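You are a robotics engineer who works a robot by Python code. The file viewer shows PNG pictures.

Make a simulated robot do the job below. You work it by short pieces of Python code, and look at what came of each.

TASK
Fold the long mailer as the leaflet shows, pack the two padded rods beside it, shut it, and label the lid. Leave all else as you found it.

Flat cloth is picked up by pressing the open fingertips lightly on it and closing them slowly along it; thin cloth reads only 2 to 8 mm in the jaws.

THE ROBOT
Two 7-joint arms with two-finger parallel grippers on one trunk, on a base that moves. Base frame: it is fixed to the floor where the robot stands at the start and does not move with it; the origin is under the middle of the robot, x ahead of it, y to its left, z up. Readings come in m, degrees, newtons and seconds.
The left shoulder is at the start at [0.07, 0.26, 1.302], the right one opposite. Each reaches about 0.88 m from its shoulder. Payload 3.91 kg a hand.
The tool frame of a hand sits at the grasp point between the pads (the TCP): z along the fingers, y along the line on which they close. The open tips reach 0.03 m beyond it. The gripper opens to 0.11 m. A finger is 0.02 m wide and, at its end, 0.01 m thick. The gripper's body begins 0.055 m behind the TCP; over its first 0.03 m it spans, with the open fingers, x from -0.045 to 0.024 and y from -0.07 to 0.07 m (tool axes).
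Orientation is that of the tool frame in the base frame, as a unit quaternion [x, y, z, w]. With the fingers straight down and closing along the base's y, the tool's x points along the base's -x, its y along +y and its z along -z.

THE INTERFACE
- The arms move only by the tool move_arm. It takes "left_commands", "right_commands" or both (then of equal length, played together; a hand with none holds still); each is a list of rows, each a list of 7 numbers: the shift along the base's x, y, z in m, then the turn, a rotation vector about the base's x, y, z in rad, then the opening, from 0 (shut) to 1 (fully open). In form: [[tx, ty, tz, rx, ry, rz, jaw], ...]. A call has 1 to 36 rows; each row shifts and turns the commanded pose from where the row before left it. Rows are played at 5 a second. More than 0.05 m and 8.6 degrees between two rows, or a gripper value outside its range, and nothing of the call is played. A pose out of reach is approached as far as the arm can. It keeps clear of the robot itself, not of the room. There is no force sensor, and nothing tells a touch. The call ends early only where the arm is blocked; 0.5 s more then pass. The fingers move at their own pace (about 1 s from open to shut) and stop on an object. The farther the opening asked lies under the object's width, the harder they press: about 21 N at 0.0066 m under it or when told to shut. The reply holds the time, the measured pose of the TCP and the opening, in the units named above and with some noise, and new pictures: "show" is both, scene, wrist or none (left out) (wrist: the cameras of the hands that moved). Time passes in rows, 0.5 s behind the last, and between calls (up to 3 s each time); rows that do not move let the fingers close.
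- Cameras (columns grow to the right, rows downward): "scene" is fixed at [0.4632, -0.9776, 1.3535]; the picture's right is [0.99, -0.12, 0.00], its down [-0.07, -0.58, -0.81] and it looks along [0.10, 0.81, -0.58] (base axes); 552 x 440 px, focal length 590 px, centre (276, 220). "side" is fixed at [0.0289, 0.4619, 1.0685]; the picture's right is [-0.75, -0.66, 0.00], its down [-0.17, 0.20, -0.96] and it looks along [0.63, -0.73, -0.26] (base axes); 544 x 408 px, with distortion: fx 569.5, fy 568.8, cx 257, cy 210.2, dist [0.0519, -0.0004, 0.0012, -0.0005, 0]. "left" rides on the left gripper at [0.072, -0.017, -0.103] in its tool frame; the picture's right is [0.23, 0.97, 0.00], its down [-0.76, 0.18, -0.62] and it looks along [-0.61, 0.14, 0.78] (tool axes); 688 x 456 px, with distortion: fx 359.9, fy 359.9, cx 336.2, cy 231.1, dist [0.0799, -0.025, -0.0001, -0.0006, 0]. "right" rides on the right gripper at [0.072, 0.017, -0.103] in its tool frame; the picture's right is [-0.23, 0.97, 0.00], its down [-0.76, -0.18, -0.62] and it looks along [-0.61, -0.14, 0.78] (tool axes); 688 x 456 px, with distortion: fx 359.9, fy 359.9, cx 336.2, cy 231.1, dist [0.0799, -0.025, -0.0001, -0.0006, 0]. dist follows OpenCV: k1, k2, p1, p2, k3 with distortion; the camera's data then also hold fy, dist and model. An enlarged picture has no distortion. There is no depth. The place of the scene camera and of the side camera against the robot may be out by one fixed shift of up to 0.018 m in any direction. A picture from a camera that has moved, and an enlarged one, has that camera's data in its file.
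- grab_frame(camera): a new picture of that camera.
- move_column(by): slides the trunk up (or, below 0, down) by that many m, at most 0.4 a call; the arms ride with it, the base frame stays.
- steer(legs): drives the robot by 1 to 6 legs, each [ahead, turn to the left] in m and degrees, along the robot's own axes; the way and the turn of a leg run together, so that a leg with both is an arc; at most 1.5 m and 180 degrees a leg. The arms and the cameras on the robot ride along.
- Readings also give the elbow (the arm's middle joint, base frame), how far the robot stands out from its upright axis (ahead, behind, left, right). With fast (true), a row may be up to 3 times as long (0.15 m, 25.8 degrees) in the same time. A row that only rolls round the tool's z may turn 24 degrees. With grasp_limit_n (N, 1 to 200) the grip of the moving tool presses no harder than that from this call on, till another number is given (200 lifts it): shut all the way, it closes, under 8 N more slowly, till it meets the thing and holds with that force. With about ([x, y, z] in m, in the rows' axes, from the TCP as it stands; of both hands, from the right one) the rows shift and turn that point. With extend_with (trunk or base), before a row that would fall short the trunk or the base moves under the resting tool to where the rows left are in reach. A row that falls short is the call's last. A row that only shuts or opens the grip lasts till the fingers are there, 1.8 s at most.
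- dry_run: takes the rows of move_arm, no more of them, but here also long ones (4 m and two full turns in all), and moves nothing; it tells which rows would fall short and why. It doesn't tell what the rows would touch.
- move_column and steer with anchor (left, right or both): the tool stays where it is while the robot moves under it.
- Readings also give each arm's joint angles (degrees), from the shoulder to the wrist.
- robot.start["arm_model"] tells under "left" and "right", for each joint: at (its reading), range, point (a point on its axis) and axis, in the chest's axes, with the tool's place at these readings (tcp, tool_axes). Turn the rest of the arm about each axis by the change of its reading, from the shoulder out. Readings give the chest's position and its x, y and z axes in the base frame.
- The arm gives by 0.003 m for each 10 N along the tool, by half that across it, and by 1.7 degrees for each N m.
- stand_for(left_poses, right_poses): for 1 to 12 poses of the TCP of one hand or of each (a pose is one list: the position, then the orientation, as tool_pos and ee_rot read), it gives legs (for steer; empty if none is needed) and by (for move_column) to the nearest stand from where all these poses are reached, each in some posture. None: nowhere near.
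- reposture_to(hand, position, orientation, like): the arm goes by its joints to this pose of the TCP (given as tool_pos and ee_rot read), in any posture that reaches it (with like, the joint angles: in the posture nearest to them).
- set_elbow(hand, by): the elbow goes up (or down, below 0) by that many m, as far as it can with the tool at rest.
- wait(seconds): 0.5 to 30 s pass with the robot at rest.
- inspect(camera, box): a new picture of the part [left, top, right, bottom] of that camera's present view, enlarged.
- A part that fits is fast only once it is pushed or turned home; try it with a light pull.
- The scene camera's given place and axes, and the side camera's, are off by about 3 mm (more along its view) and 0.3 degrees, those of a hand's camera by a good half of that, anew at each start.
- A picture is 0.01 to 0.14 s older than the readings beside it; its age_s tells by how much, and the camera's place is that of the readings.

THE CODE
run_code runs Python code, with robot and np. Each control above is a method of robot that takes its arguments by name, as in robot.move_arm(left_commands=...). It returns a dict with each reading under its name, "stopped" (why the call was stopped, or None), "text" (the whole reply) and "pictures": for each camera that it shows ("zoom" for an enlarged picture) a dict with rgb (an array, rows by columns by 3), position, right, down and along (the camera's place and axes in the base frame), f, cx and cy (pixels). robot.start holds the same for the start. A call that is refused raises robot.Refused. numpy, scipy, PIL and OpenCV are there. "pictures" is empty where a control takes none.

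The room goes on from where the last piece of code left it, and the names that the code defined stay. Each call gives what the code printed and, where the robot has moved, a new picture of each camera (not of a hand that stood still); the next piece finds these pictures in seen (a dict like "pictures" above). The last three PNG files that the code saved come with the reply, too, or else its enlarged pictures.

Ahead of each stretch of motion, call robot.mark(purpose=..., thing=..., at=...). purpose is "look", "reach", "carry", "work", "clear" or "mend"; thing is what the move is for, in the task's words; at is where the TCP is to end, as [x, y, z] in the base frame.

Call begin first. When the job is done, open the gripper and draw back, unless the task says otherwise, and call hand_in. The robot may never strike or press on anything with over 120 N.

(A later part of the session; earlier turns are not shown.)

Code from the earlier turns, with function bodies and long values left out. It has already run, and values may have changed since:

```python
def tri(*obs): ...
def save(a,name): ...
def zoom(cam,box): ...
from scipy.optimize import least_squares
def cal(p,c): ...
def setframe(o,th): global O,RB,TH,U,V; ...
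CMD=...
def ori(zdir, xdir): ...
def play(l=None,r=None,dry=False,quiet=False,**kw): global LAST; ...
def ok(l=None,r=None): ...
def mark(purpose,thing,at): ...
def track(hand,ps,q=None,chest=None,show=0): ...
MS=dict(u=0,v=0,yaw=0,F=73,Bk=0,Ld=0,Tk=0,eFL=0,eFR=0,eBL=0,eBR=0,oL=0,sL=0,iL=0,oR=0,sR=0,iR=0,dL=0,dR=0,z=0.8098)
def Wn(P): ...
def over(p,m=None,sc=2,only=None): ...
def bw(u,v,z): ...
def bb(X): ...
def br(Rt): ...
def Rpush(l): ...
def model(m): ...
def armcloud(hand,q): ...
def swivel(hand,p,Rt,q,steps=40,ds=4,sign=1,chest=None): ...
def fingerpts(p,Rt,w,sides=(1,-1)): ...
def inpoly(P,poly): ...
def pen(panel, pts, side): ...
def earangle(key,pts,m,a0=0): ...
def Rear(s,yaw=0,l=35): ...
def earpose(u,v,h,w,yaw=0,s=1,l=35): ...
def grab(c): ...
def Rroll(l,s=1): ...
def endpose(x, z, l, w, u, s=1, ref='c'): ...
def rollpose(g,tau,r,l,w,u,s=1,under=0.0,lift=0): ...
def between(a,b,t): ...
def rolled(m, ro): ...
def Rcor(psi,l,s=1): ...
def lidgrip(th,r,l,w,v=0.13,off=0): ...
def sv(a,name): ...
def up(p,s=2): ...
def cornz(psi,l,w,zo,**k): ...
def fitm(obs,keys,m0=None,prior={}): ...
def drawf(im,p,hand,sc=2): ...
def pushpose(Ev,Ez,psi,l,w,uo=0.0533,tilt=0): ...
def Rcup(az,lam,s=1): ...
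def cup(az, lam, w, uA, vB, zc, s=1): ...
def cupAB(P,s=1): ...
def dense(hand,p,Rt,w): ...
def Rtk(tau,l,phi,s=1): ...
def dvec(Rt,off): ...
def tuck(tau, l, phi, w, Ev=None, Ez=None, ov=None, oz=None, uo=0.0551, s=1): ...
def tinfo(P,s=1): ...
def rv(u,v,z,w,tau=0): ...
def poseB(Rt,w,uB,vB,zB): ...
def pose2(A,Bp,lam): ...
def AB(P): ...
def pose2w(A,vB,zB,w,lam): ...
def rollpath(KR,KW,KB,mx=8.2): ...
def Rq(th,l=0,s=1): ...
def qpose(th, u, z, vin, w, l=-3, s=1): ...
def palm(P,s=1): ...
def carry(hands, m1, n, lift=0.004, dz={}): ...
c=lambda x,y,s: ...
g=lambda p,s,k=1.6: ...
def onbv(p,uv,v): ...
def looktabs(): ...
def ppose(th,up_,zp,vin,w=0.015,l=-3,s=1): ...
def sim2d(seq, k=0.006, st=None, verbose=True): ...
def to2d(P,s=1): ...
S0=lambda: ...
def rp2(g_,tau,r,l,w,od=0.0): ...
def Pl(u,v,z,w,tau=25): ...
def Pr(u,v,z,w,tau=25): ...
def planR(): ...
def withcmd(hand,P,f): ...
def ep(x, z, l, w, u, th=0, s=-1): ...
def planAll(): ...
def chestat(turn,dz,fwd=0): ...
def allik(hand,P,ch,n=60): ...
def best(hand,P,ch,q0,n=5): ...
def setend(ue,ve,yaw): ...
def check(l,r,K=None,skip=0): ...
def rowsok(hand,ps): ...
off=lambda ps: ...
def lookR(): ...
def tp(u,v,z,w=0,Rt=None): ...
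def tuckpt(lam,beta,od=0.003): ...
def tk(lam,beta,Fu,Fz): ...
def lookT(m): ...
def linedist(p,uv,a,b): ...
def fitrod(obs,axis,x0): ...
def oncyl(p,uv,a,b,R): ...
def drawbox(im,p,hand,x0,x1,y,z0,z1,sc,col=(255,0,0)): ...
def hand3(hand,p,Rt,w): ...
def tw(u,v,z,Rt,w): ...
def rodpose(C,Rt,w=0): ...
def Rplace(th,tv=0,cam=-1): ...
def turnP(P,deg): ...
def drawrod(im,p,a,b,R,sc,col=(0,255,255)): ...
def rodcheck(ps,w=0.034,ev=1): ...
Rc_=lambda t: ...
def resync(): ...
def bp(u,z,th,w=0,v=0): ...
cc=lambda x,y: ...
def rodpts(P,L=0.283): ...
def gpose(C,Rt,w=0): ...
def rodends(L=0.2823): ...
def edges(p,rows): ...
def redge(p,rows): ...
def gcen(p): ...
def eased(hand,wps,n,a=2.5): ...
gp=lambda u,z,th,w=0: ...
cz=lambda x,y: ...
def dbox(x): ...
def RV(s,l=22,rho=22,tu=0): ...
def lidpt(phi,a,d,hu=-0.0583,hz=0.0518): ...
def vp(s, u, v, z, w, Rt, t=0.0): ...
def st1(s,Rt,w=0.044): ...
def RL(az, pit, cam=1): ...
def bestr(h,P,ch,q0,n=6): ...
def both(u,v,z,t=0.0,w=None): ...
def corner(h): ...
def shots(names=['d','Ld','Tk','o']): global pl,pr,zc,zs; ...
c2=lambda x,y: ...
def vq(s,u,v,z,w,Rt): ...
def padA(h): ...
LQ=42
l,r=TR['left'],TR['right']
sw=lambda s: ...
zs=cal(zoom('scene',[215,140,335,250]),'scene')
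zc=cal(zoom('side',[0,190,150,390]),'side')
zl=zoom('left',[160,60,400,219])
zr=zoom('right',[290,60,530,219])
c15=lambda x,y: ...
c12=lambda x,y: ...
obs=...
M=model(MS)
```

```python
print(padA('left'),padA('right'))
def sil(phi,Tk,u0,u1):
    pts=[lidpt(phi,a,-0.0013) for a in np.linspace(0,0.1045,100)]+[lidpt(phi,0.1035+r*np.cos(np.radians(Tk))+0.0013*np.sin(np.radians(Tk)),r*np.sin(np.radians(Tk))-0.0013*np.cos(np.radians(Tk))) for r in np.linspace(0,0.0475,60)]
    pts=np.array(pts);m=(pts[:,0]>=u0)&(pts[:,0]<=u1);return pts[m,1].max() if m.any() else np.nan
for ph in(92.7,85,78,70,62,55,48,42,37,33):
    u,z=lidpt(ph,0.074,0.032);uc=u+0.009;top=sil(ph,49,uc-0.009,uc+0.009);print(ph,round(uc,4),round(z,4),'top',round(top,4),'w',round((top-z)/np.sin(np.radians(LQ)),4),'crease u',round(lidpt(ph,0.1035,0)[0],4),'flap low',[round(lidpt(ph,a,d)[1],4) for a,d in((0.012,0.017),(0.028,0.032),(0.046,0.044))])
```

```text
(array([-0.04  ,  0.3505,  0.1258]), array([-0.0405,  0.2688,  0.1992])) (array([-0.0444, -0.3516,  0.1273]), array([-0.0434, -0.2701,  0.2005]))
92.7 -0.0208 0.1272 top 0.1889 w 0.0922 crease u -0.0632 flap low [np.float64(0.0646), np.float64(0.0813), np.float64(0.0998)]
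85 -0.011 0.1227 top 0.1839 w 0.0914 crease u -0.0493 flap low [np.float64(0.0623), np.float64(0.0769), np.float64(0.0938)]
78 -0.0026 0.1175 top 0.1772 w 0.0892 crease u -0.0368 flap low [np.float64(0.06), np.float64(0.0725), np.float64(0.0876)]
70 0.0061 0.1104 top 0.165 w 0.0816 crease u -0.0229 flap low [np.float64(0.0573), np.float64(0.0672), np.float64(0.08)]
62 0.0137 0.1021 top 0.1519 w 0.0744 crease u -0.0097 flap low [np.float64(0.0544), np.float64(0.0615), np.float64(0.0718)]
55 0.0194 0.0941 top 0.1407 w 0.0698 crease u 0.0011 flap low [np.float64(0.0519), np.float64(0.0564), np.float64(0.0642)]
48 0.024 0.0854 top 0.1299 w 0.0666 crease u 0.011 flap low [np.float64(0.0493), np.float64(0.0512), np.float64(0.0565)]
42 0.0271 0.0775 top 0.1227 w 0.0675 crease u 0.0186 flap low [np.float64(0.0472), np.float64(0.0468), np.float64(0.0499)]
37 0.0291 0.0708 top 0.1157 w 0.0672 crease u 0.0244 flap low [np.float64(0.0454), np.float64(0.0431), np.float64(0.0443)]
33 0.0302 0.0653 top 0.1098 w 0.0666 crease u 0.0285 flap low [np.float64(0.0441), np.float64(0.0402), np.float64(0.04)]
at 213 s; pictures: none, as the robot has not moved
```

```python
EL=RB.apply([0.001,0.0,-0.001]);ER=RB.apply([-0.0008,0.0,0.0]);RQL=RV(1,LQ,90);RQR=RV(-1,LQ,90)
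def bq(u,v,z,w): a=vq(1,u,v,z,w,RQL);b=vq(-1,u,v,z,w,RQR);return (a[0]-EL,)+a[1:],(b[0]-ER,)+b[1:]
S=[bq(-0.0445,0.340,0.1265,0.099),bq(-0.0435,0.335,0.1265,0.099),bq(-0.0375,0.3295,0.1265,0.099),bq(-0.030,0.3213,0.1265,0.099),bq(-0.0245,0.3113,0.1265,0.099),bq(-0.022,0.302,0.1265,0.099),bq(-0.0215,0.2935,0.1265,0.099)]
l=[x[0] for x in S];r=[x[1] for x in S]
if ok(l,r):
    mark('work','dust flaps of the mailer',l[-1][0]);play(l,r);print(padA('left'),padA('right'));MS.update(dL=90,dR=90);shots()
```

```text
7 rows: every row is in reach
left box [-0.0702  0.4673  0.993 ] err(mm,box) [1.9 0.8 0.3] rot [ 0.1 -0.  -0.2] w 0.099 q [79.4, 68.7, -116.2, 119.2, -24.7, 4.5, -37.3] elb [-0.1679  0.8187  1.3173]
right box [-0.0767 -0.0874  0.9924] err(mm,box) [-1.  -0.3  0.7] rot [-0.5  0.4  0.1] w 0.099 q [78.6, 47.1, -103.3, 84.2, -48.8, 31.9, -60.5] elb [-0.2999 -0.2998  1.3002]
t 215.1 stopped None chest [0.0011, 0.0008, 1.3599]
(array([-0.0205,  0.2944,  0.1278]), array([-0.0208,  0.2207,  0.194 ])) (array([-0.022 , -0.2943,  0.1273]), array([-0.0217, -0.2202,  0.1929]))
at 215 s; pictures: scene, right, left, side, a.png, b.png
```

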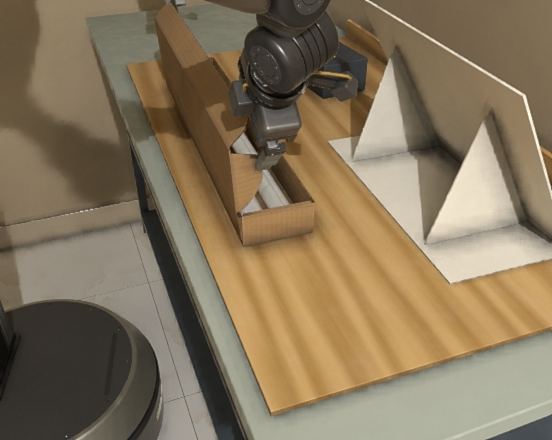

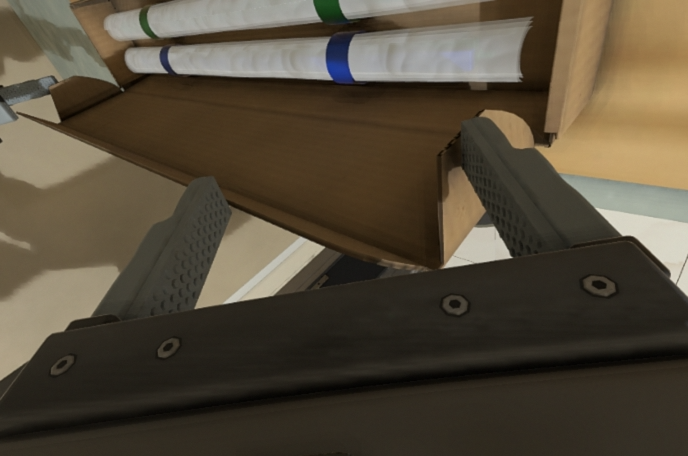

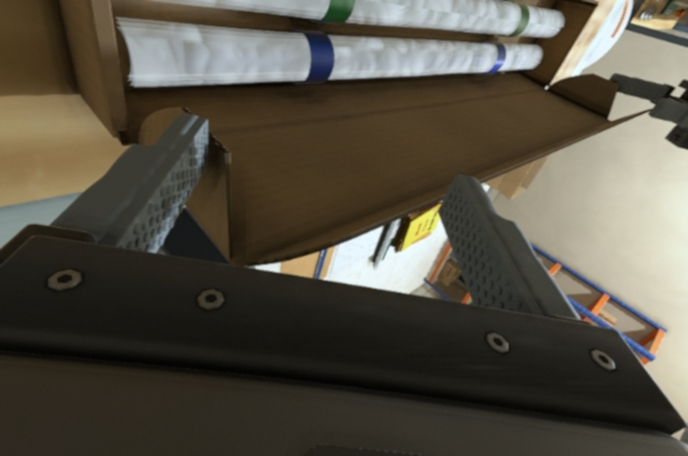

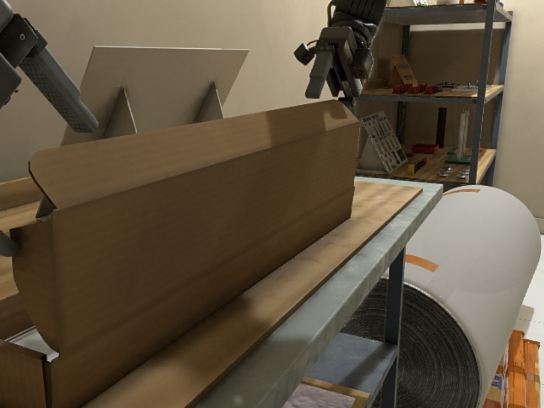

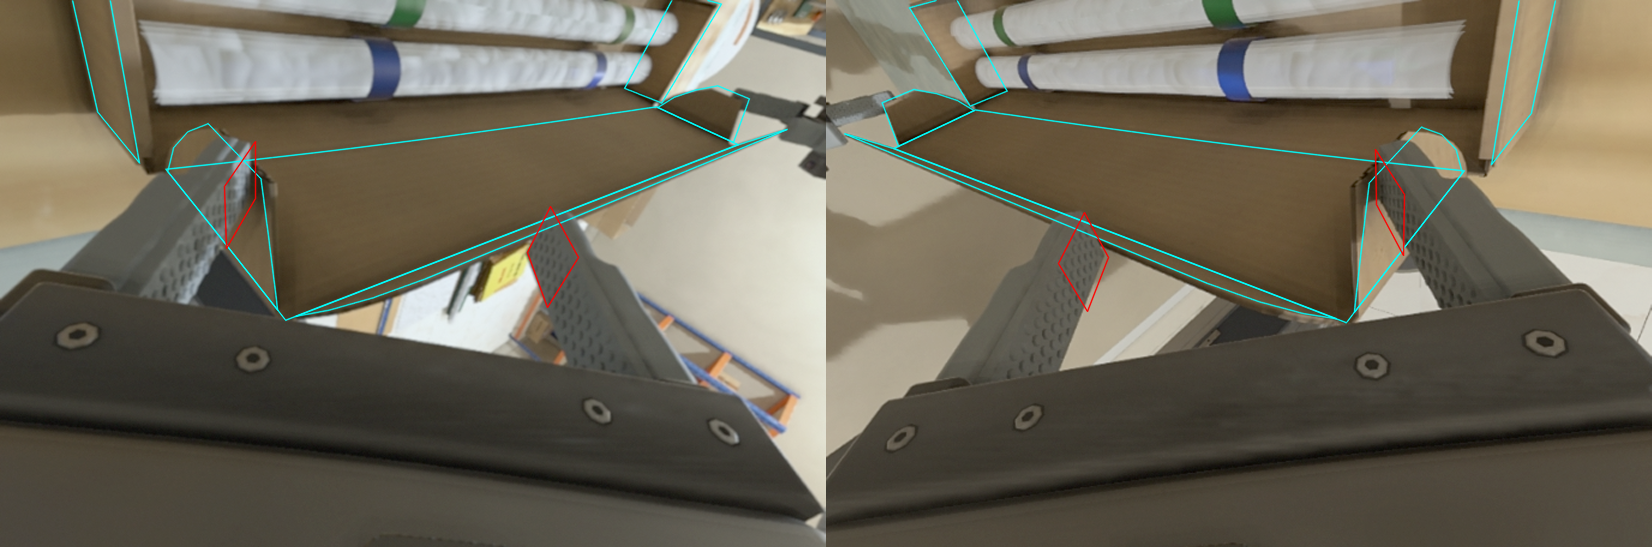

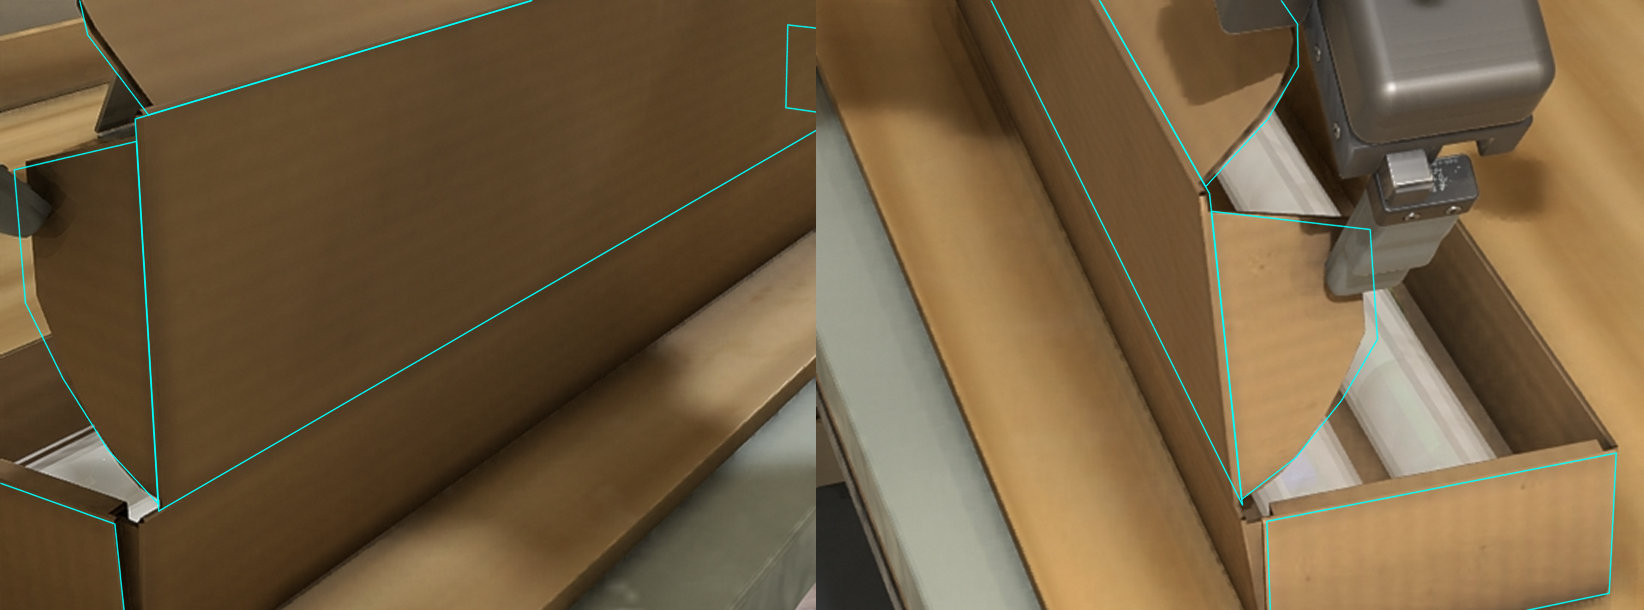

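```python
def tkpt(phi,Tk,r=0.0465,o=0.0013): t=np.radians(Tk);return lidpt(phi,0.1035+r*np.cos(t)+o*np.sin(t),r*np.sin(t)-o*np.cos(t))
RBi=br(RB).inv()
def solveV(phi,Tk,aA,dA,pit,s=1,xb=0.004):
    A=np.array(lidpt(phi,aA,dA));Bp=np.array(tkpt(phi,Tk))
    def f(x):
        Rt=RBi*RV(s,LQ,x[0],pit);d=Rt.apply([xb+0.009,s*x[1]/1000,0]);return (d[[0,2]]-(Bp-A))*1000
    x=least_squares(f,[90,90]).x;return A,x[0],x[1]/1000
def vA(s,A,v,rho,pit,w):
    Rt=RV(s,LQ,rho,pit);return (bw(A[0],s*v,0.8098+A[1])-Rt.apply([-0.009,-s*w/2,0.03])-(EL if s>0 else ER),Rt,w/0.11)
SW=[(92.7,47,0.032,8),(91,55,0.032,7.5),(86,60,0.032,5),(79,61,0.032,2),(72,61,0.032,-1),(65,60,0.032,-4.5),(58,59,0.032,-8),(51,58,0.032,-11.5),(44,57,0.032,-15),(38,56,0.032,-18)]
l=[];r=[]
for ph,tk,d,pit in SW:
    A,rho,w=solveV(ph,tk,0.0743,d,pit);print(ph,np.round(A,4),round(rho,1),round(w,4));l.append(vA(1,A,0.2935,rho,pit,w));r.append(vA(-1,A,0.2935,rho,pit,w))
print(rowsok('left',l),rowsok('right',r));print(track('left',l,show=3)[:3],track('right',r,show=3)[:3]);ok(l,r)
```

```text
92.7 [-0.0298  0.1275] 86.1 0.0912
91 [-0.0276  0.1266] 89.1 0.0835
86 [-0.0212  0.1237] 92.1 0.0778
79 [-0.0127  0.1186] 95.1 0.0758
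72 [-0.0049  0.1126] 97.9 0.0746
65 [0.0021 0.1056] 100.1 0.0745
58 [0.0082 0.0979] 102.4 0.0742
51 [0.0133 0.0894] 104.7 0.0739
44 [0.0174 0.0804] 107.1 0.0735
38 [0.02   0.0723] 109.2 0.0732
(np.float64(0.0145), np.float64(11.0)) (np.float64(0.0145), np.float64(11.0))
1 [  77.   71. -117.  124.  -19.   -4.  -48.] 0.0001 elb [-0.18  0.83  1.31] stand 0.373
4 [  78.   68. -116.  115.  -22.    6.  -35.] 0.0 elb [-0.16  0.82  1.31] stand 0.363
7 [  77.   61. -116.  101.  -26.   20.  -23.] 0.0 elb [-0.13  0.79  1.3 ] stand 0.354
10 [  73.   53. -116.   85.  -29.   34.  -15.] 0.0 elb [-0.1   0.75  1.28] stand 0.355
1 [  76.   53. -102.   91.  -42.   26.  -67.] 0.0 elb [-0.33 -0.32  1.29] stand 0.157
4 [  77.   45. -103.   77.  -48.   34.  -60.] 0.0 elb [-0.29 -0.29  1.29] stand 0.126
7 [  77.   30. -112.   51.  -56.   51.  -58.] 0.0 elb [-0.22 -0.22  1.27] stand 0.106
10 [  70.   11. -142.   15.  -36.   87.  -35.] 0.0 elb [-0.19 -0.11  1.21] stand 0.072
(np.float64(9.775035794020019e-05), np.float64(24.859342695434975), np.float64(11.184192655091358)) (np.float64(3.515566811348255e-05), np.float64(5.143941132455495), np.float64(15.229157590022758))
10 rows: every row is in reach
at 215 s; pictures: scene, side
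```

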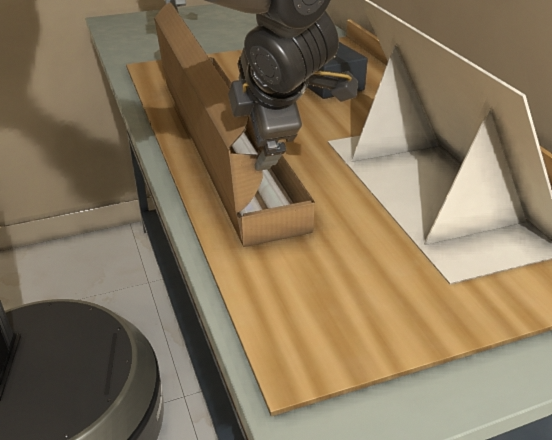

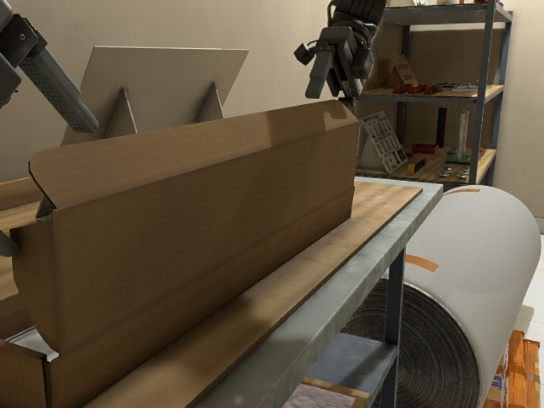

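```python
def swing(rows,s):
    o=[]
    for ph,tk,d,pit,w in rows:
        if s<0 and pit<0: pit*=0.5
        A,rho,w_=solveV(ph,tk,0.0743,d,pit);o.append(vA(s,A,0.2935,rho,pit,w))
    return o
S1=[(92.7,47,0.032,8,0.092),(91,55,0.032,7.5,0.0835),(86,60,0.032,5,0.078)]
l=swing(S1,1);r=swing(S1,-1)
A0=np.array(lidpt(92.7,0.0743,0.032));l=[vA(1,A0,0.2935,88,4,0.099)]+l;r=[vA(-1,A0,0.2935,88,4,0.099)]+r
print(rowsok('left',l),rowsok('right',r))
if ok(l,r):
    mark('work','lid of the mailer',vA(1,np.array(lidpt(41,0.0743,0.032)),0.2935,108,-16,0.0745)[0]);play(l,r);print(padA('left'),padA('right'));MS.update(dL=96,dR=96,Ld=9,Tk=60);shots()
```

```text
(np.float64(0.0122), np.float64(5.5)) (np.float64(0.0122), np.float64(5.5))
4 rows: every row is in reach
left box [-0.0657  0.4758  0.9837] err(mm,box) [-0.2  1.3  0.3] rot [-0. -0. -0.] w 0.0784 q [76.5, 70.0, -115.6, 118.9, -21.1, 1.6, -40.8] elb [-0.1817  0.8255  1.3144]
right box [-0.0691 -0.0958  0.9829] err(mm,box) [ 0.1 -0.6  0.5] rot [-0.   0.2 -0. ] w 0.082 q [76.5, 48.3, -102.3, 83.2, -45.5, 30.7, -62.5] elb [-0.3117 -0.3014  1.29  ]
t 217.2 stopped None chest [0.0, -0.0003, 1.3599]
(array([-0.0134,  0.2952,  0.1255]), array([-0.0151,  0.237 ,  0.1779])) (array([-0.0115, -0.2958,  0.1234]), array([-0.013 , -0.2349,  0.1783]))
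at 217 s; pictures: scene, right, left, side, a.png, b.png
```

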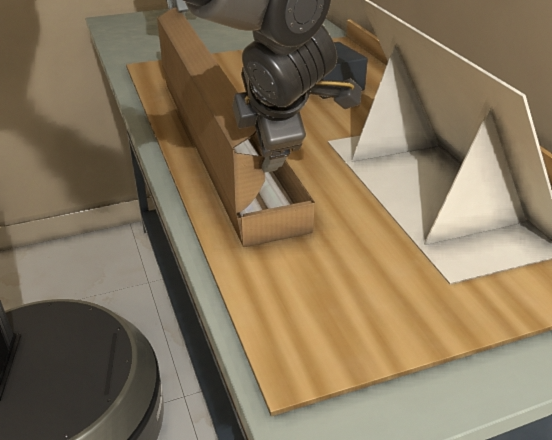

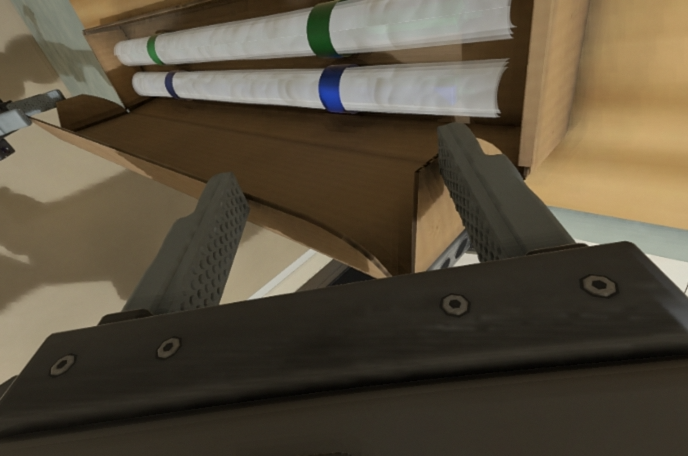

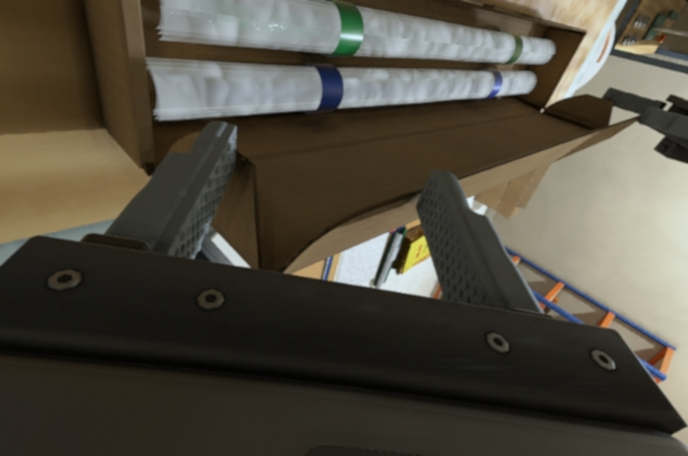

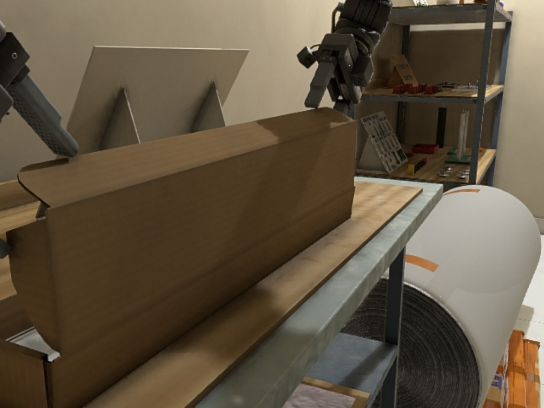

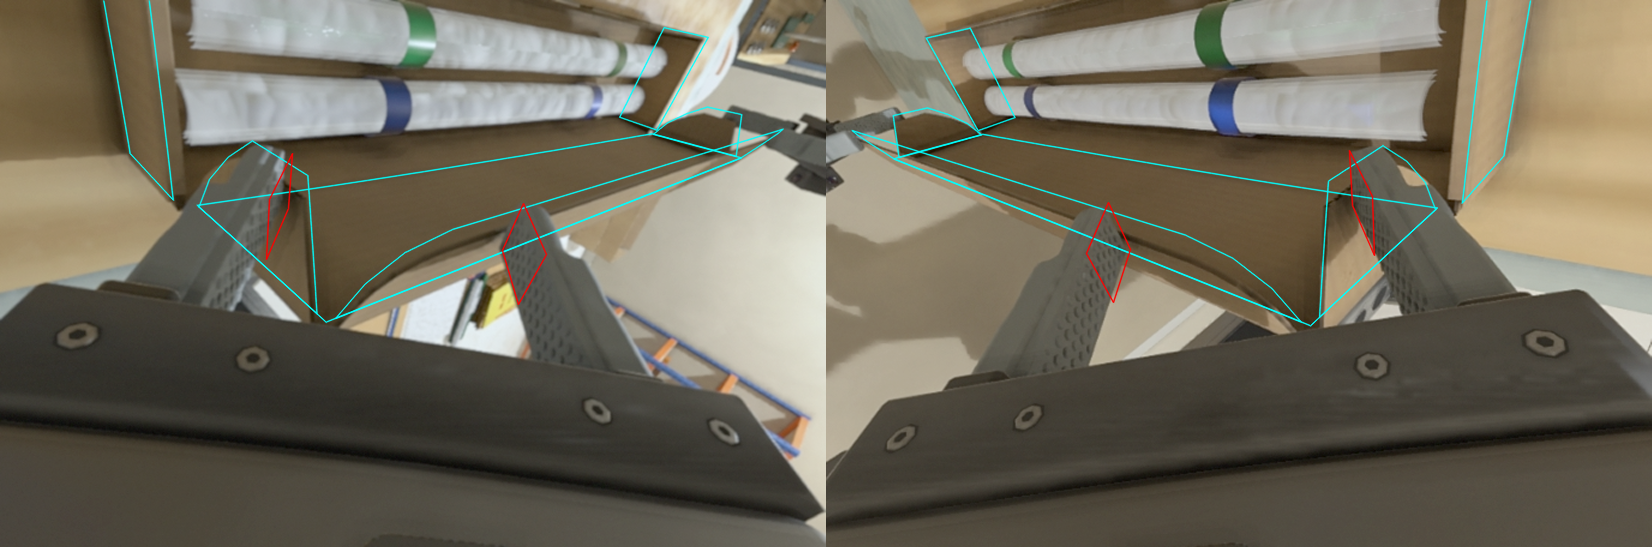

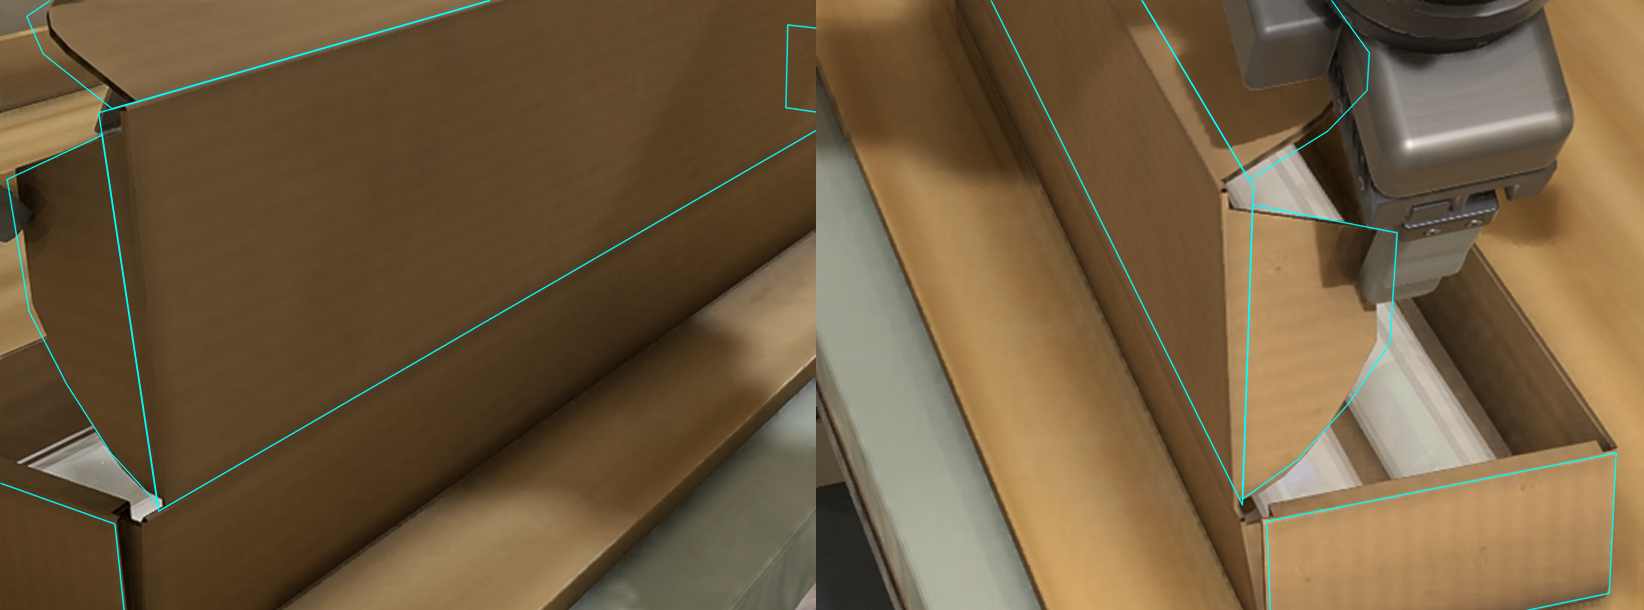

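```python
zs=cal(zoom('scene',[215,110,315,220]),'scene');zc=cal(zoom('side',[0,130,130,280]),'side');zl=zoom('left',[200,100,500,299]);zr=zoom('right',[190,100,490,299])
M_=dict(MS,Ld=5.5,Tk=58)
gg=lambda p,k=1.7:dict(p,rgb=g(p,1,k).astype(np.uint8))
save(np.hstack([over(gg(zs,1.2),M_,1.5,['Ld','Tk','d'])[:615],drawf(over(gg(zc),M_,1.5,['Ld','Tk','d']),zc,'left',1.5)[:615]]),'a.png');save(np.hstack([drawf(over(gg(zl),M_,1.2,['Ld','Tk','d']),zl,'left',1.2),drawf(over(gg(zr),M_,1.2,['Ld','Tk','d']),zr,'right',1.2)]),'b.png')
print(tkpt(95-5.5,58))
```

```text
(np.float64(-0.018428284067583747), np.float64(0.18070067451009364))
at 217 s; pictures: a.png, b.png
```

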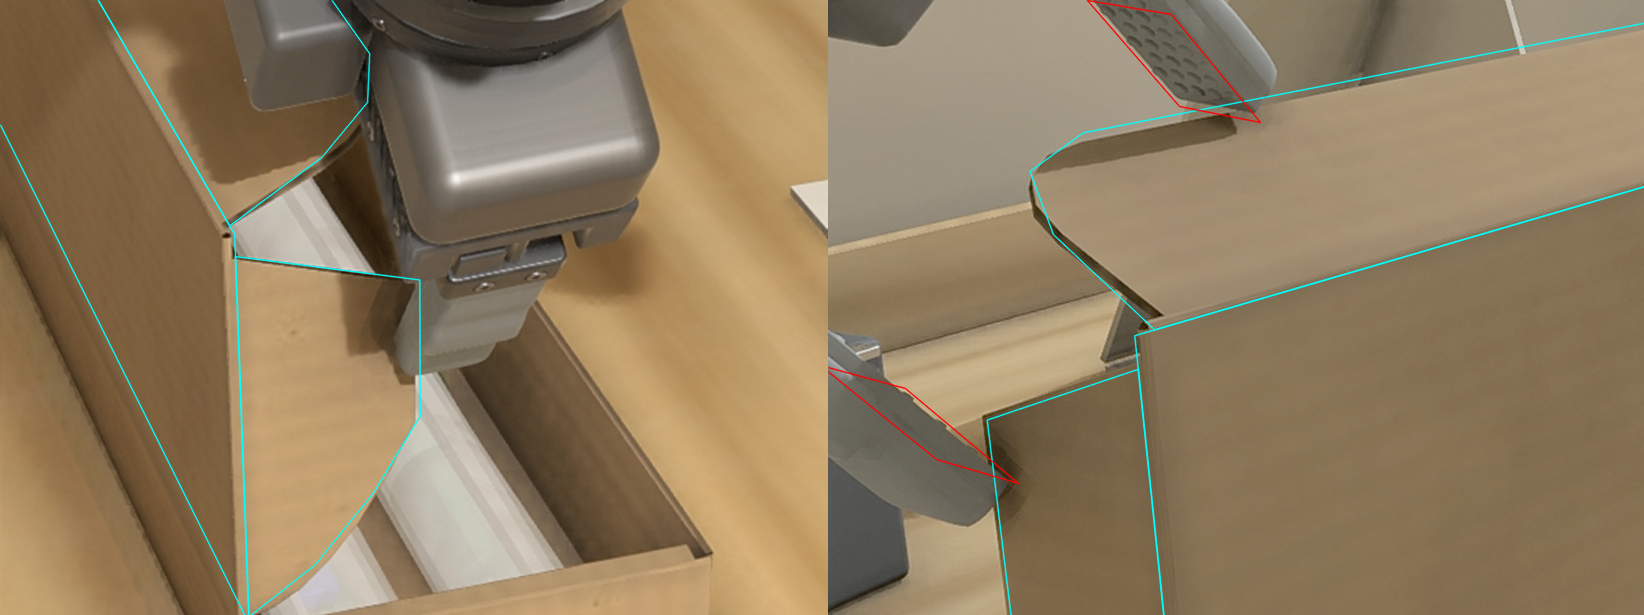

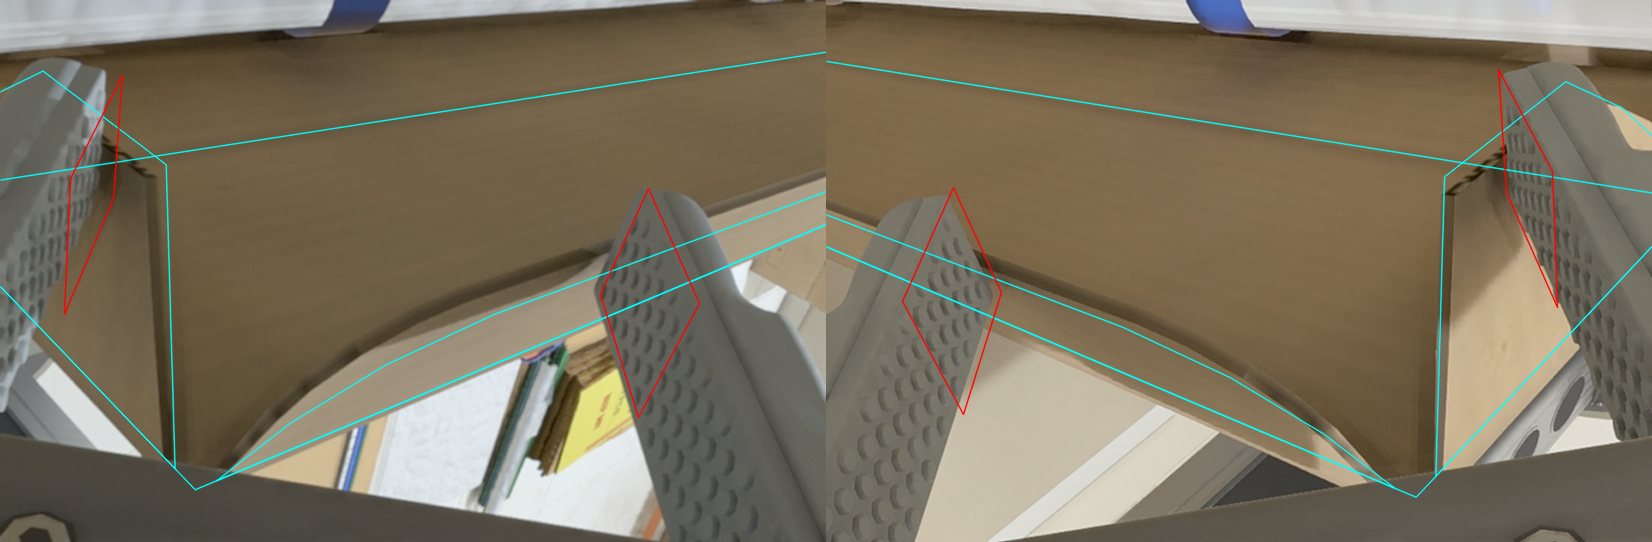

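```python
WS=0.0705;VA=0.2935;VBv=VA-0.0582
def hu_(phi): return float(np.interp(phi,[78,88],[-0.056,-0.0583]))
def vAB(s,phi,Tk,r_,xb,dA,w,zu,vA_=None):
    vA_=vA_ or VA;t=np.radians(Tk);aB=0.1035+r_*np.cos(t)+0.0013*np.sin(t);dB=r_*np.sin(t)-0.0013*np.cos(t);Bp=lidpt(phi,aB,dB,hu_(phi));x=np.array([1.,0,0])
    for it in range(6):
        Bc=np.array([Bp[0],s*VBv,Bp[1]])-(xb+0.009)*x;dv=s*vA_-Bc[1];Rr=np.sqrt(w*w-dv*dv)
        p_=np.radians(phi);rel=np.array([Bc[0]-hu_(phi),Bc[2]-0.0518]);a0=rel@[np.cos(p_),np.sin(p_)];d0=rel@[np.sin(p_),-np.cos(p_)]
        aA=a0-np.sqrt(Rr**2-(d0-dA)**2);A=lidpt(phi,aA,dA,hu_(phi));Ac=np.array([A[0],s*vA_,A[1]]);y=(Bc-Ac)/w*s
        n=np.hypot(y[1],y[2]);e1=np.array([0,y[1],y[2]])/n;e2=np.array([0,y[2],-y[1]])/n;e2*=-np.sign(e2[2]);c1=-zu*y[0]/n
        z=np.array([zu,0,0])+c1*e1+np.sqrt(1-zu**2-c1**2)*e2;x=np.cross(y,z)
    Rt=br(ori(z,x));P=bw(Ac[0],Ac[1],0.8098+Ac[2])-Rt.apply([-0.009,-s*w/2,0.03])-(EL if s>0 else ER)
    return (P,Rt,w/0.11),dict(aA=round(aA,4),A=Ac.round(4),B=Bc.round(4),z=z.round(2),x=x.round(2))
print('now',vAB(1,90,62,0.0465,-0.004,0.0375,0.078,0.065)[1],np.round(bb(CMD['left'][0]+EL+CMD['left'][1].apply([-0.009,0.039,0.03]))-[0,0,0.8098],4))
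S2=[(89,68,0.0465,-0.004,0.0375,0.0745,0.05),(87,76,0.0465,-0.004,0.037,WS,0.04),(84,82,0.0465,-0.004,0.036,WS,0.03)]
S3=[(78,82,0.0415,-0.009,0.035,WS,0.01),(71,81,0.0415,-0.009,0.034,WS,-0.01),(64,80,0.0415,-0.009,0.033,WS,-0.03),(56,79,0.0415,-0.009,0.032,WS,-0.055),(48,77,0.0415,-0.009,0.031,WS,-0.08),(41,76,0.0415,-0.009,0.031,WS,-0.1)]
for x in S2+S3: print(x[:2],vAB(1,*x)[1])
l=[vAB(1,*x)[0] for x in S2+S3];r=[vAB(-1,*x)[0] for x in S2+S3]
print(rowsok('left',l),rowsok('right',r));print(track('left',l,show=4)[:3],track('right',r,show=4)[:3])
for P in(l[-1],): print('low',(np.array([bb(x) for x in fingerpts(P[0],P[1],WS)])[:,2].min()-0.8098))
ok(l,r)
```

```text
now {'aA': np.float64(0.0744), 'A': array([-0.0208,  0.2935,  0.1262]), 'B': array([-0.0228,  0.2352,  0.1779]), 'z': array([ 0.06, -0.66, -0.75]), 'x': array([1.  , 0.02, 0.07])} [-0.0228  0.2356  0.1759]
(89, 68) {'aA': np.float64(0.0756), 'A': array([-0.0195,  0.2935,  0.1268]), 'B': array([-0.0185,  0.2351,  0.173 ]), 'z': array([ 0.05, -0.62, -0.78]), 'x': array([1.  , 0.04, 0.03])}
(87, 76) {'aA': np.float64(0.0767), 'A': array([-0.0171,  0.2935,  0.1264]), 'B': array([-0.0122,  0.2349,  0.1653]), 'z': array([ 0.04, -0.55, -0.83]), 'x': array([ 1.  ,  0.08, -0.  ])}
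(84, 82) {'aA': np.float64(0.0724), 'A': array([-0.014 ,  0.2935,  0.12  ]), 'B': array([-0.0051,  0.2347,  0.1579]), 'z': array([ 0.03, -0.54, -0.84]), 'x': array([ 0.99,  0.12, -0.04])}
(78, 82) {'aA': np.float64(0.0712), 'A': array([-0.007 ,  0.2935,  0.1142]), 'B': array([0.007 , 0.2353, 0.1514]), 'z': array([ 0.01, -0.54, -0.84]), 'x': array([ 0.98,  0.17, -0.1 ])}
(71, 81) {'aA': np.float64(0.0721), 'A': array([-0.0004,  0.2935,  0.1089]), 'B': array([0.0188, 0.2353, 0.1437]), 'z': array([-0.01, -0.52, -0.86]), 'x': array([ 0.96,  0.23, -0.15])}
(64, 80) {'aA': np.float64(0.0729), 'A': array([0.0056, 0.2935, 0.1029]), 'B': array([0.0296, 0.2353, 0.1346]), 'z': array([-0.03, -0.49, -0.87]), 'x': array([ 0.94,  0.28, -0.19])}
(56, 79) {'aA': np.float64(0.0738), 'A': array([0.0118, 0.2935, 0.0951]), 'B': array([0.0406, 0.2353, 0.1226]), 'z': array([-0.06, -0.45, -0.89]), 'x': array([ 0.91,  0.34, -0.23])}
(48, 77) {'aA': np.float64(0.0754), 'A': array([0.0175, 0.2935, 0.0871]), 'B': array([0.0502, 0.2353, 0.1097]), 'z': array([-0.08, -0.4 , -0.91]), 'x': array([ 0.88,  0.4 , -0.25])}
(41, 76) {'aA': np.float64(0.076), 'A': array([0.0217, 0.2935, 0.0783]), 'B': array([0.0569, 0.2353, 0.097 ]), 'z': array([-0.1 , -0.36, -0.93]), 'x': array([ 0.86,  0.44, -0.26])}
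(np.float64(0.0133), np.float64(5.8)) (np.float64(0.0133), np.float64(5.8))
1 [  79.   68. -115.  119.  -26.   -1.  -36.] 0.0 elb [-0.17  0.82  1.31] stand 0.367
5 [  80.   61. -115.  111.  -34.    1.  -18.] 0.0 elb [-0.13  0.78  1.31] stand 0.352
9 [  80.   50. -116.   98.  -43.    5.   -3.] 0.0 elb [-0.08  0.73  1.3 ] stand 0.331
1 [  78.   47. -103.   84.  -48.   27.  -60.] 0.0 elb [-0.3 -0.3  1.3] stand 0.133
5 [  79.   38. -104.   73.  -54.   26.  -48.] 0.0 elb [-0.26 -0.26  1.29] stand 0.114
9 [  78.   24. -110.   54.  -61.   27.  -40.] 0.0 elb [-0.2  -0.19  1.28] stand 0.102
(np.float64(6.731706749388594e-06), np.float64(26.509055407946136), np.float64(6.575542482252256)) (np.float64(1.30950999686022e-05), np.float64(22.612899865988), np.float64(5.253275236096755))
low 0.07273724720939423
9 rows: every row is in reach
at 217 s; pictures: scene, side
```

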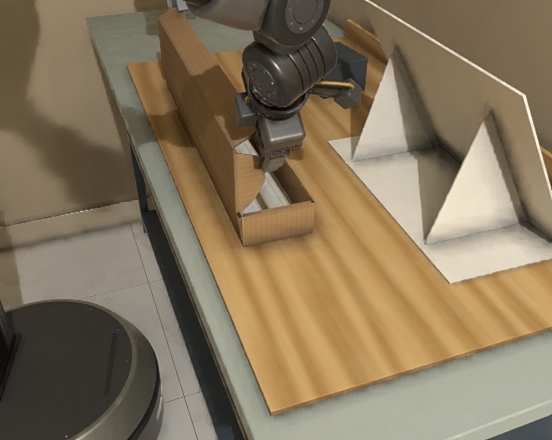

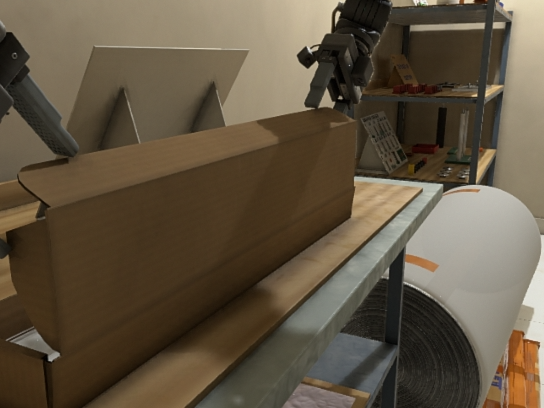

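```python
WS=0.078
S2=[(89.5,69,0.0465,-0.004,0.037,WS,0.05),(87.5,77,0.0465,-0.004,0.0365,WS,0.04),(84,82,0.0465,-0.004,0.036,WS,0.03)]
for x in S2: print(x[:2],vAB(1,*x)[1])
l=[vAB(1,*x)[0] for x in S2];r=[vAB(-1,*x)[0] for x in S2]
def shots2(M_):
    global zs,zc,zl,zr
    zs=cal(zoom('scene',[215,120,335,250]),'scene');zc=cal(zoom('side',[0,140,200,380]),'side');zl=zoom('left',[130,40,530,305]);zr=zoom('right',[160,40,560,305]);nm=['Ld','Tk','d','oL','oR']
    save(np.hstack([over(gg(zs,1.2),M_,1.5,nm)[:615],drawf(over(gg(zc),M_,1.5,nm),zc,'left',1.5)[:615]]),'a.png');save(np.hstack([drawf(over(gg(zl),M_,1.2,nm),zl,'left',1.2),drawf(over(gg(zr),M_,1.2,nm),zr,'right',1.2)]),'b.png')
if ok(l,r):
    play(l,r);print(padA('left'),padA('right'));MS.update(dL=95,dR=95,Ld=10,Bk=86,Tk=82);shots2(MS)
```

```text
(89.5, 69) {'aA': np.float64(0.0695), 'A': array([-0.0207,  0.2935,  0.121 ]), 'B': array([-0.0193,  0.2351,  0.1727]), 'z': array([ 0.05, -0.66, -0.75]), 'x': array([1.  , 0.05, 0.03])}
(87.5, 77) {'aA': np.float64(0.0638), 'A': array([-0.0189,  0.2935,  0.1139]), 'B': array([-0.0132,  0.2349,  0.165 ]), 'z': array([ 0.04, -0.65, -0.75]), 'x': array([ 1.  ,  0.08, -0.02])}
(84, 82) {'aA': np.float64(0.06), 'A': array([-0.0153,  0.2935,  0.1077]), 'B': array([-0.0051,  0.2347,  0.158 ]), 'z': array([ 0.03, -0.65, -0.76]), 'x': array([ 0.99,  0.12, -0.06])}
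3 rows: every row is in reach
left box [-0.0525  0.4758  0.9667] err(mm,box) [0.2 1.7 0.7] rot [-0.3 -0.3 -0.2] w 0.0786 q [77.3, 66.4, -117.5, 113.9, -21.7, 4.2, -32.1] elb [-0.1594  0.8135  1.3094]
right box [-0.0571 -0.0942  0.9666] err(mm,box) [-0.7  0.8  1.6] rot [ 0.1 -0.1 -0.2] w 0.0786 q [75.7, 44.2, -102.4, 77.3, -48.1, 31.5, -56.4] elb [-0.2917 -0.2849  1.2793]
t 218.5 stopped None chest [-0.0003, -0.0002, 1.3598]
(array([-0.007 ,  0.2962,  0.1086]), array([0.0029, 0.2372, 0.1596])) (array([-0.0063, -0.2938,  0.1086]), array([ 0.0042, -0.2347,  0.1594]))
at 219 s; pictures: scene, right, left, side, a.png, b.png
```

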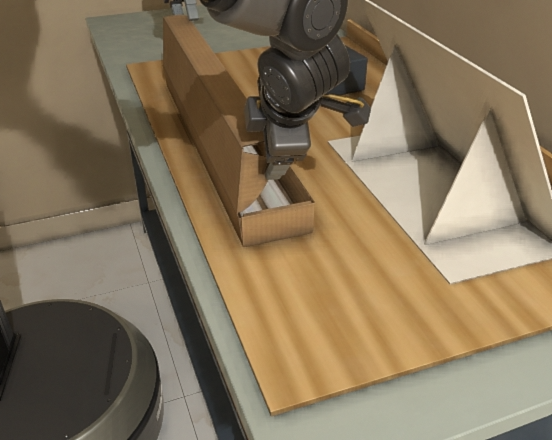

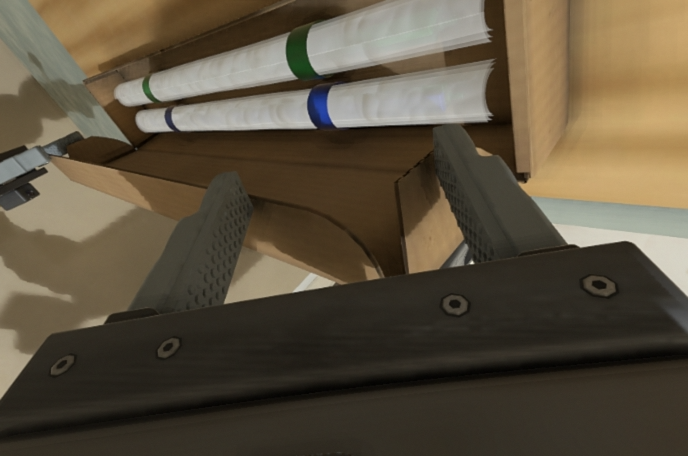

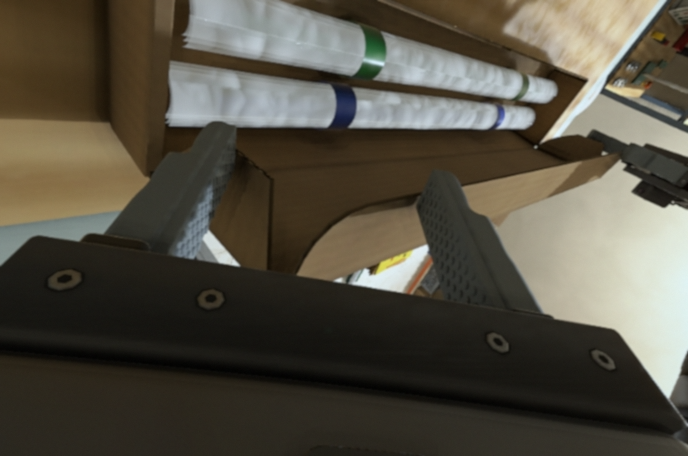

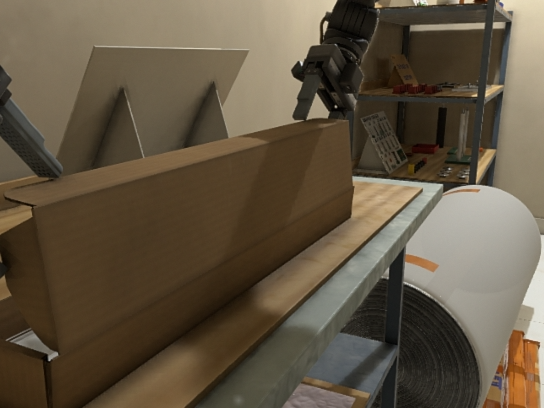

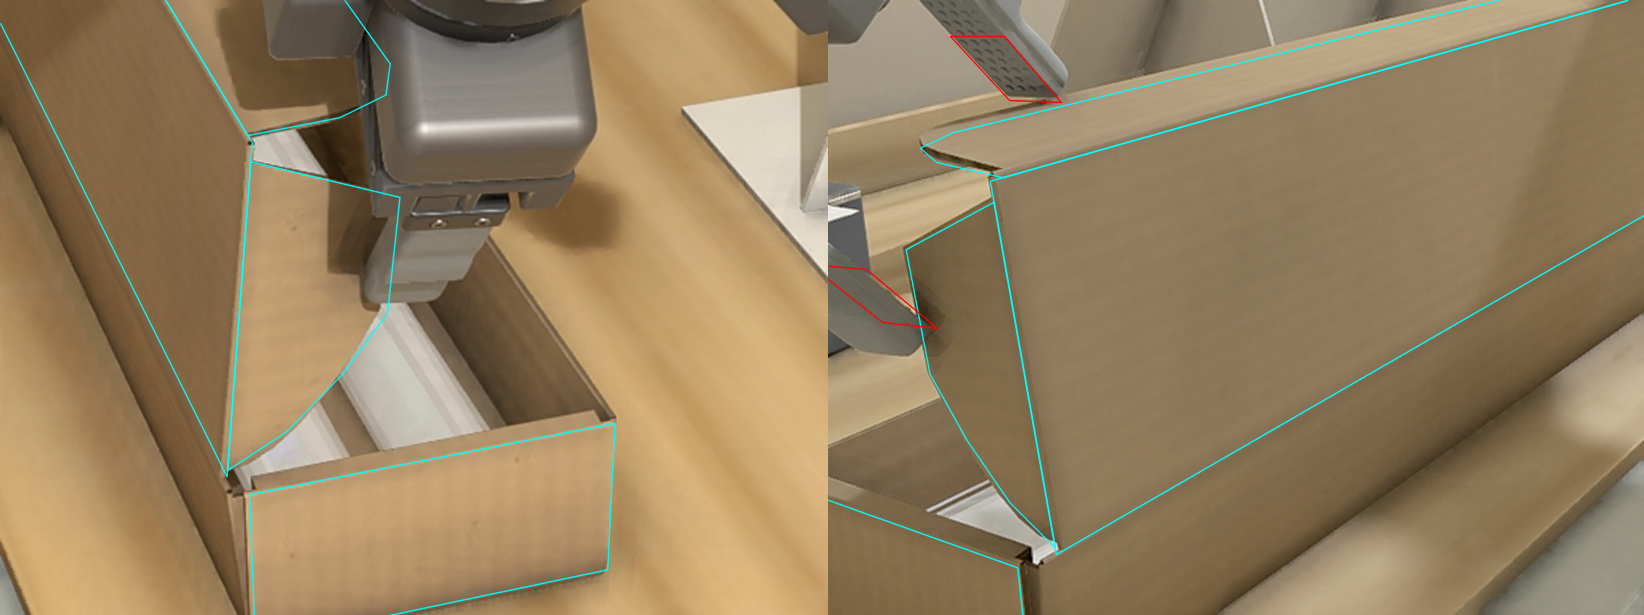

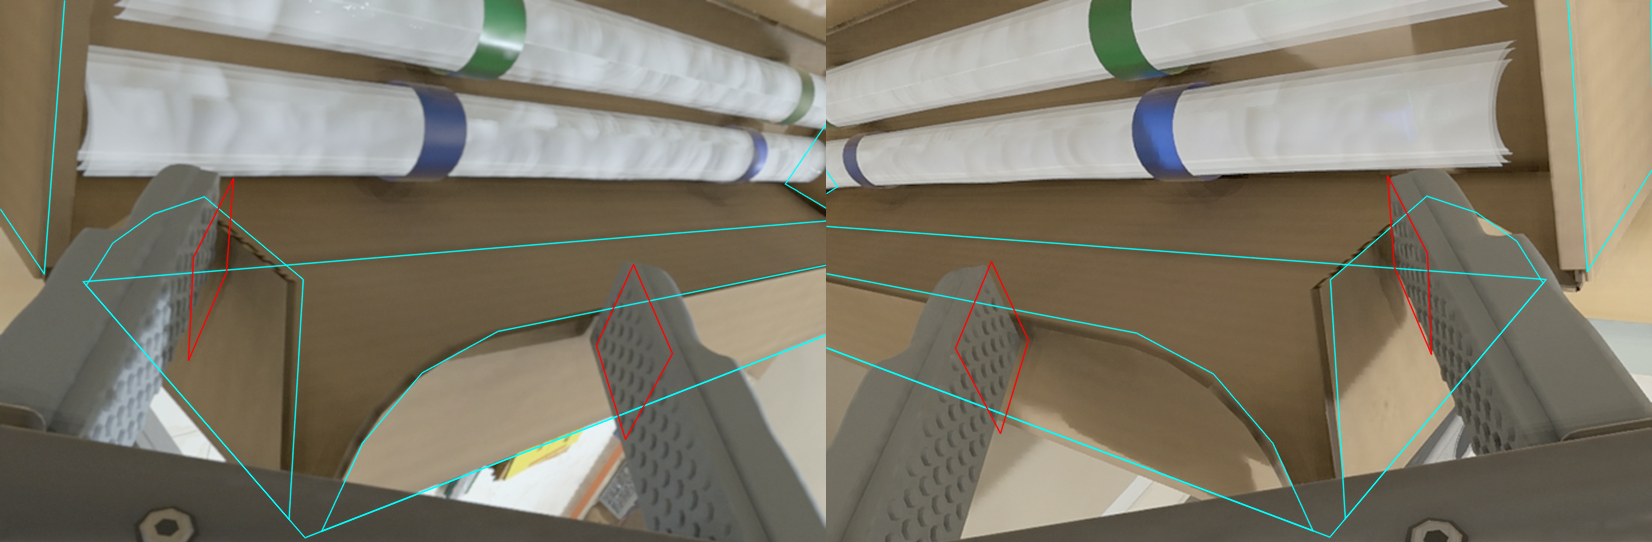

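```python
EL=RB.apply([0.0005,0.001,-0.0005]);ER=RB.apply([-0.0008,0.0004,0.0])
S3=[(78,82,0.0418,-0.009,0.035,WS,0.01),(71,82,0.0418,-0.009,0.034,WS,-0.01),(64,81,0.0418,-0.009,0.033,WS,-0.03)]
for x in S3: print(x[:2],vAB(1,*x)[1])
l=[vAB(1,*x)[0] for x in S3];r=[vAB(-1,*x)[0] for x in S3]
if ok(l,r):
    play(l,r);print(padA('left'),padA('right'));MS.update(dL=95,dR=95,Bk=87.5,Ld=180-87.5-64,Tk=81);shots2(MS)
```

```text
(78, 82) {'aA': np.float64(0.059), 'A': array([-0.0095,  0.2935,  0.1023]), 'B': array([0.0073, 0.2353, 0.1514]), 'z': array([ 0.01, -0.64, -0.77]), 'x': array([ 0.98,  0.17, -0.13])}
(71, 82) {'aA': np.float64(0.0592), 'A': array([-0.0046,  0.2935,  0.0967]), 'B': array([0.019 , 0.2353, 0.143 ]), 'z': array([-0.01, -0.62, -0.78]), 'x': array([ 0.95,  0.23, -0.2 ])}
(64, 81) {'aA': np.float64(0.06), 'A': array([-0.    ,  0.2935,  0.0913]), 'B': array([0.0297, 0.2353, 0.1338]), 'z': array([-0.03, -0.6 , -0.8 ]), 'x': array([ 0.92,  0.29, -0.25])}
3 rows: every row is in reach
left box [-0.0245  0.475   0.945 ] err(mm,box) [1.5 1.8 0.4] rot [-0.3  0.1 -0. ] w 0.0787 q [76.8, 61.0, -116.0, 105.3, -26.7, 9.2, -16.6] elb [-0.1338  0.7885  1.2976]
right box [-0.0306 -0.0965  0.9453] err(mm,box) [-0.4 -0.4  1.2] rot [ 0.3  0.3 -0.1] w 0.0785 q [75.7, 35.3, -104.5, 62.9, -54.3, 35.7, -47.9] elb [-0.2476 -0.2471  1.2708]
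t 219.6 stopped None chest [0.0005, -0.0003, 1.3598]
(array([0.0091, 0.2969, 0.0897]), array([0.0392, 0.2384, 0.1329])) (array([ 0.0083, -0.2969,  0.0901]), array([ 0.0386, -0.2385,  0.1331]))
at 220 s; pictures: scene, right, left, side, a.png, b.png
```

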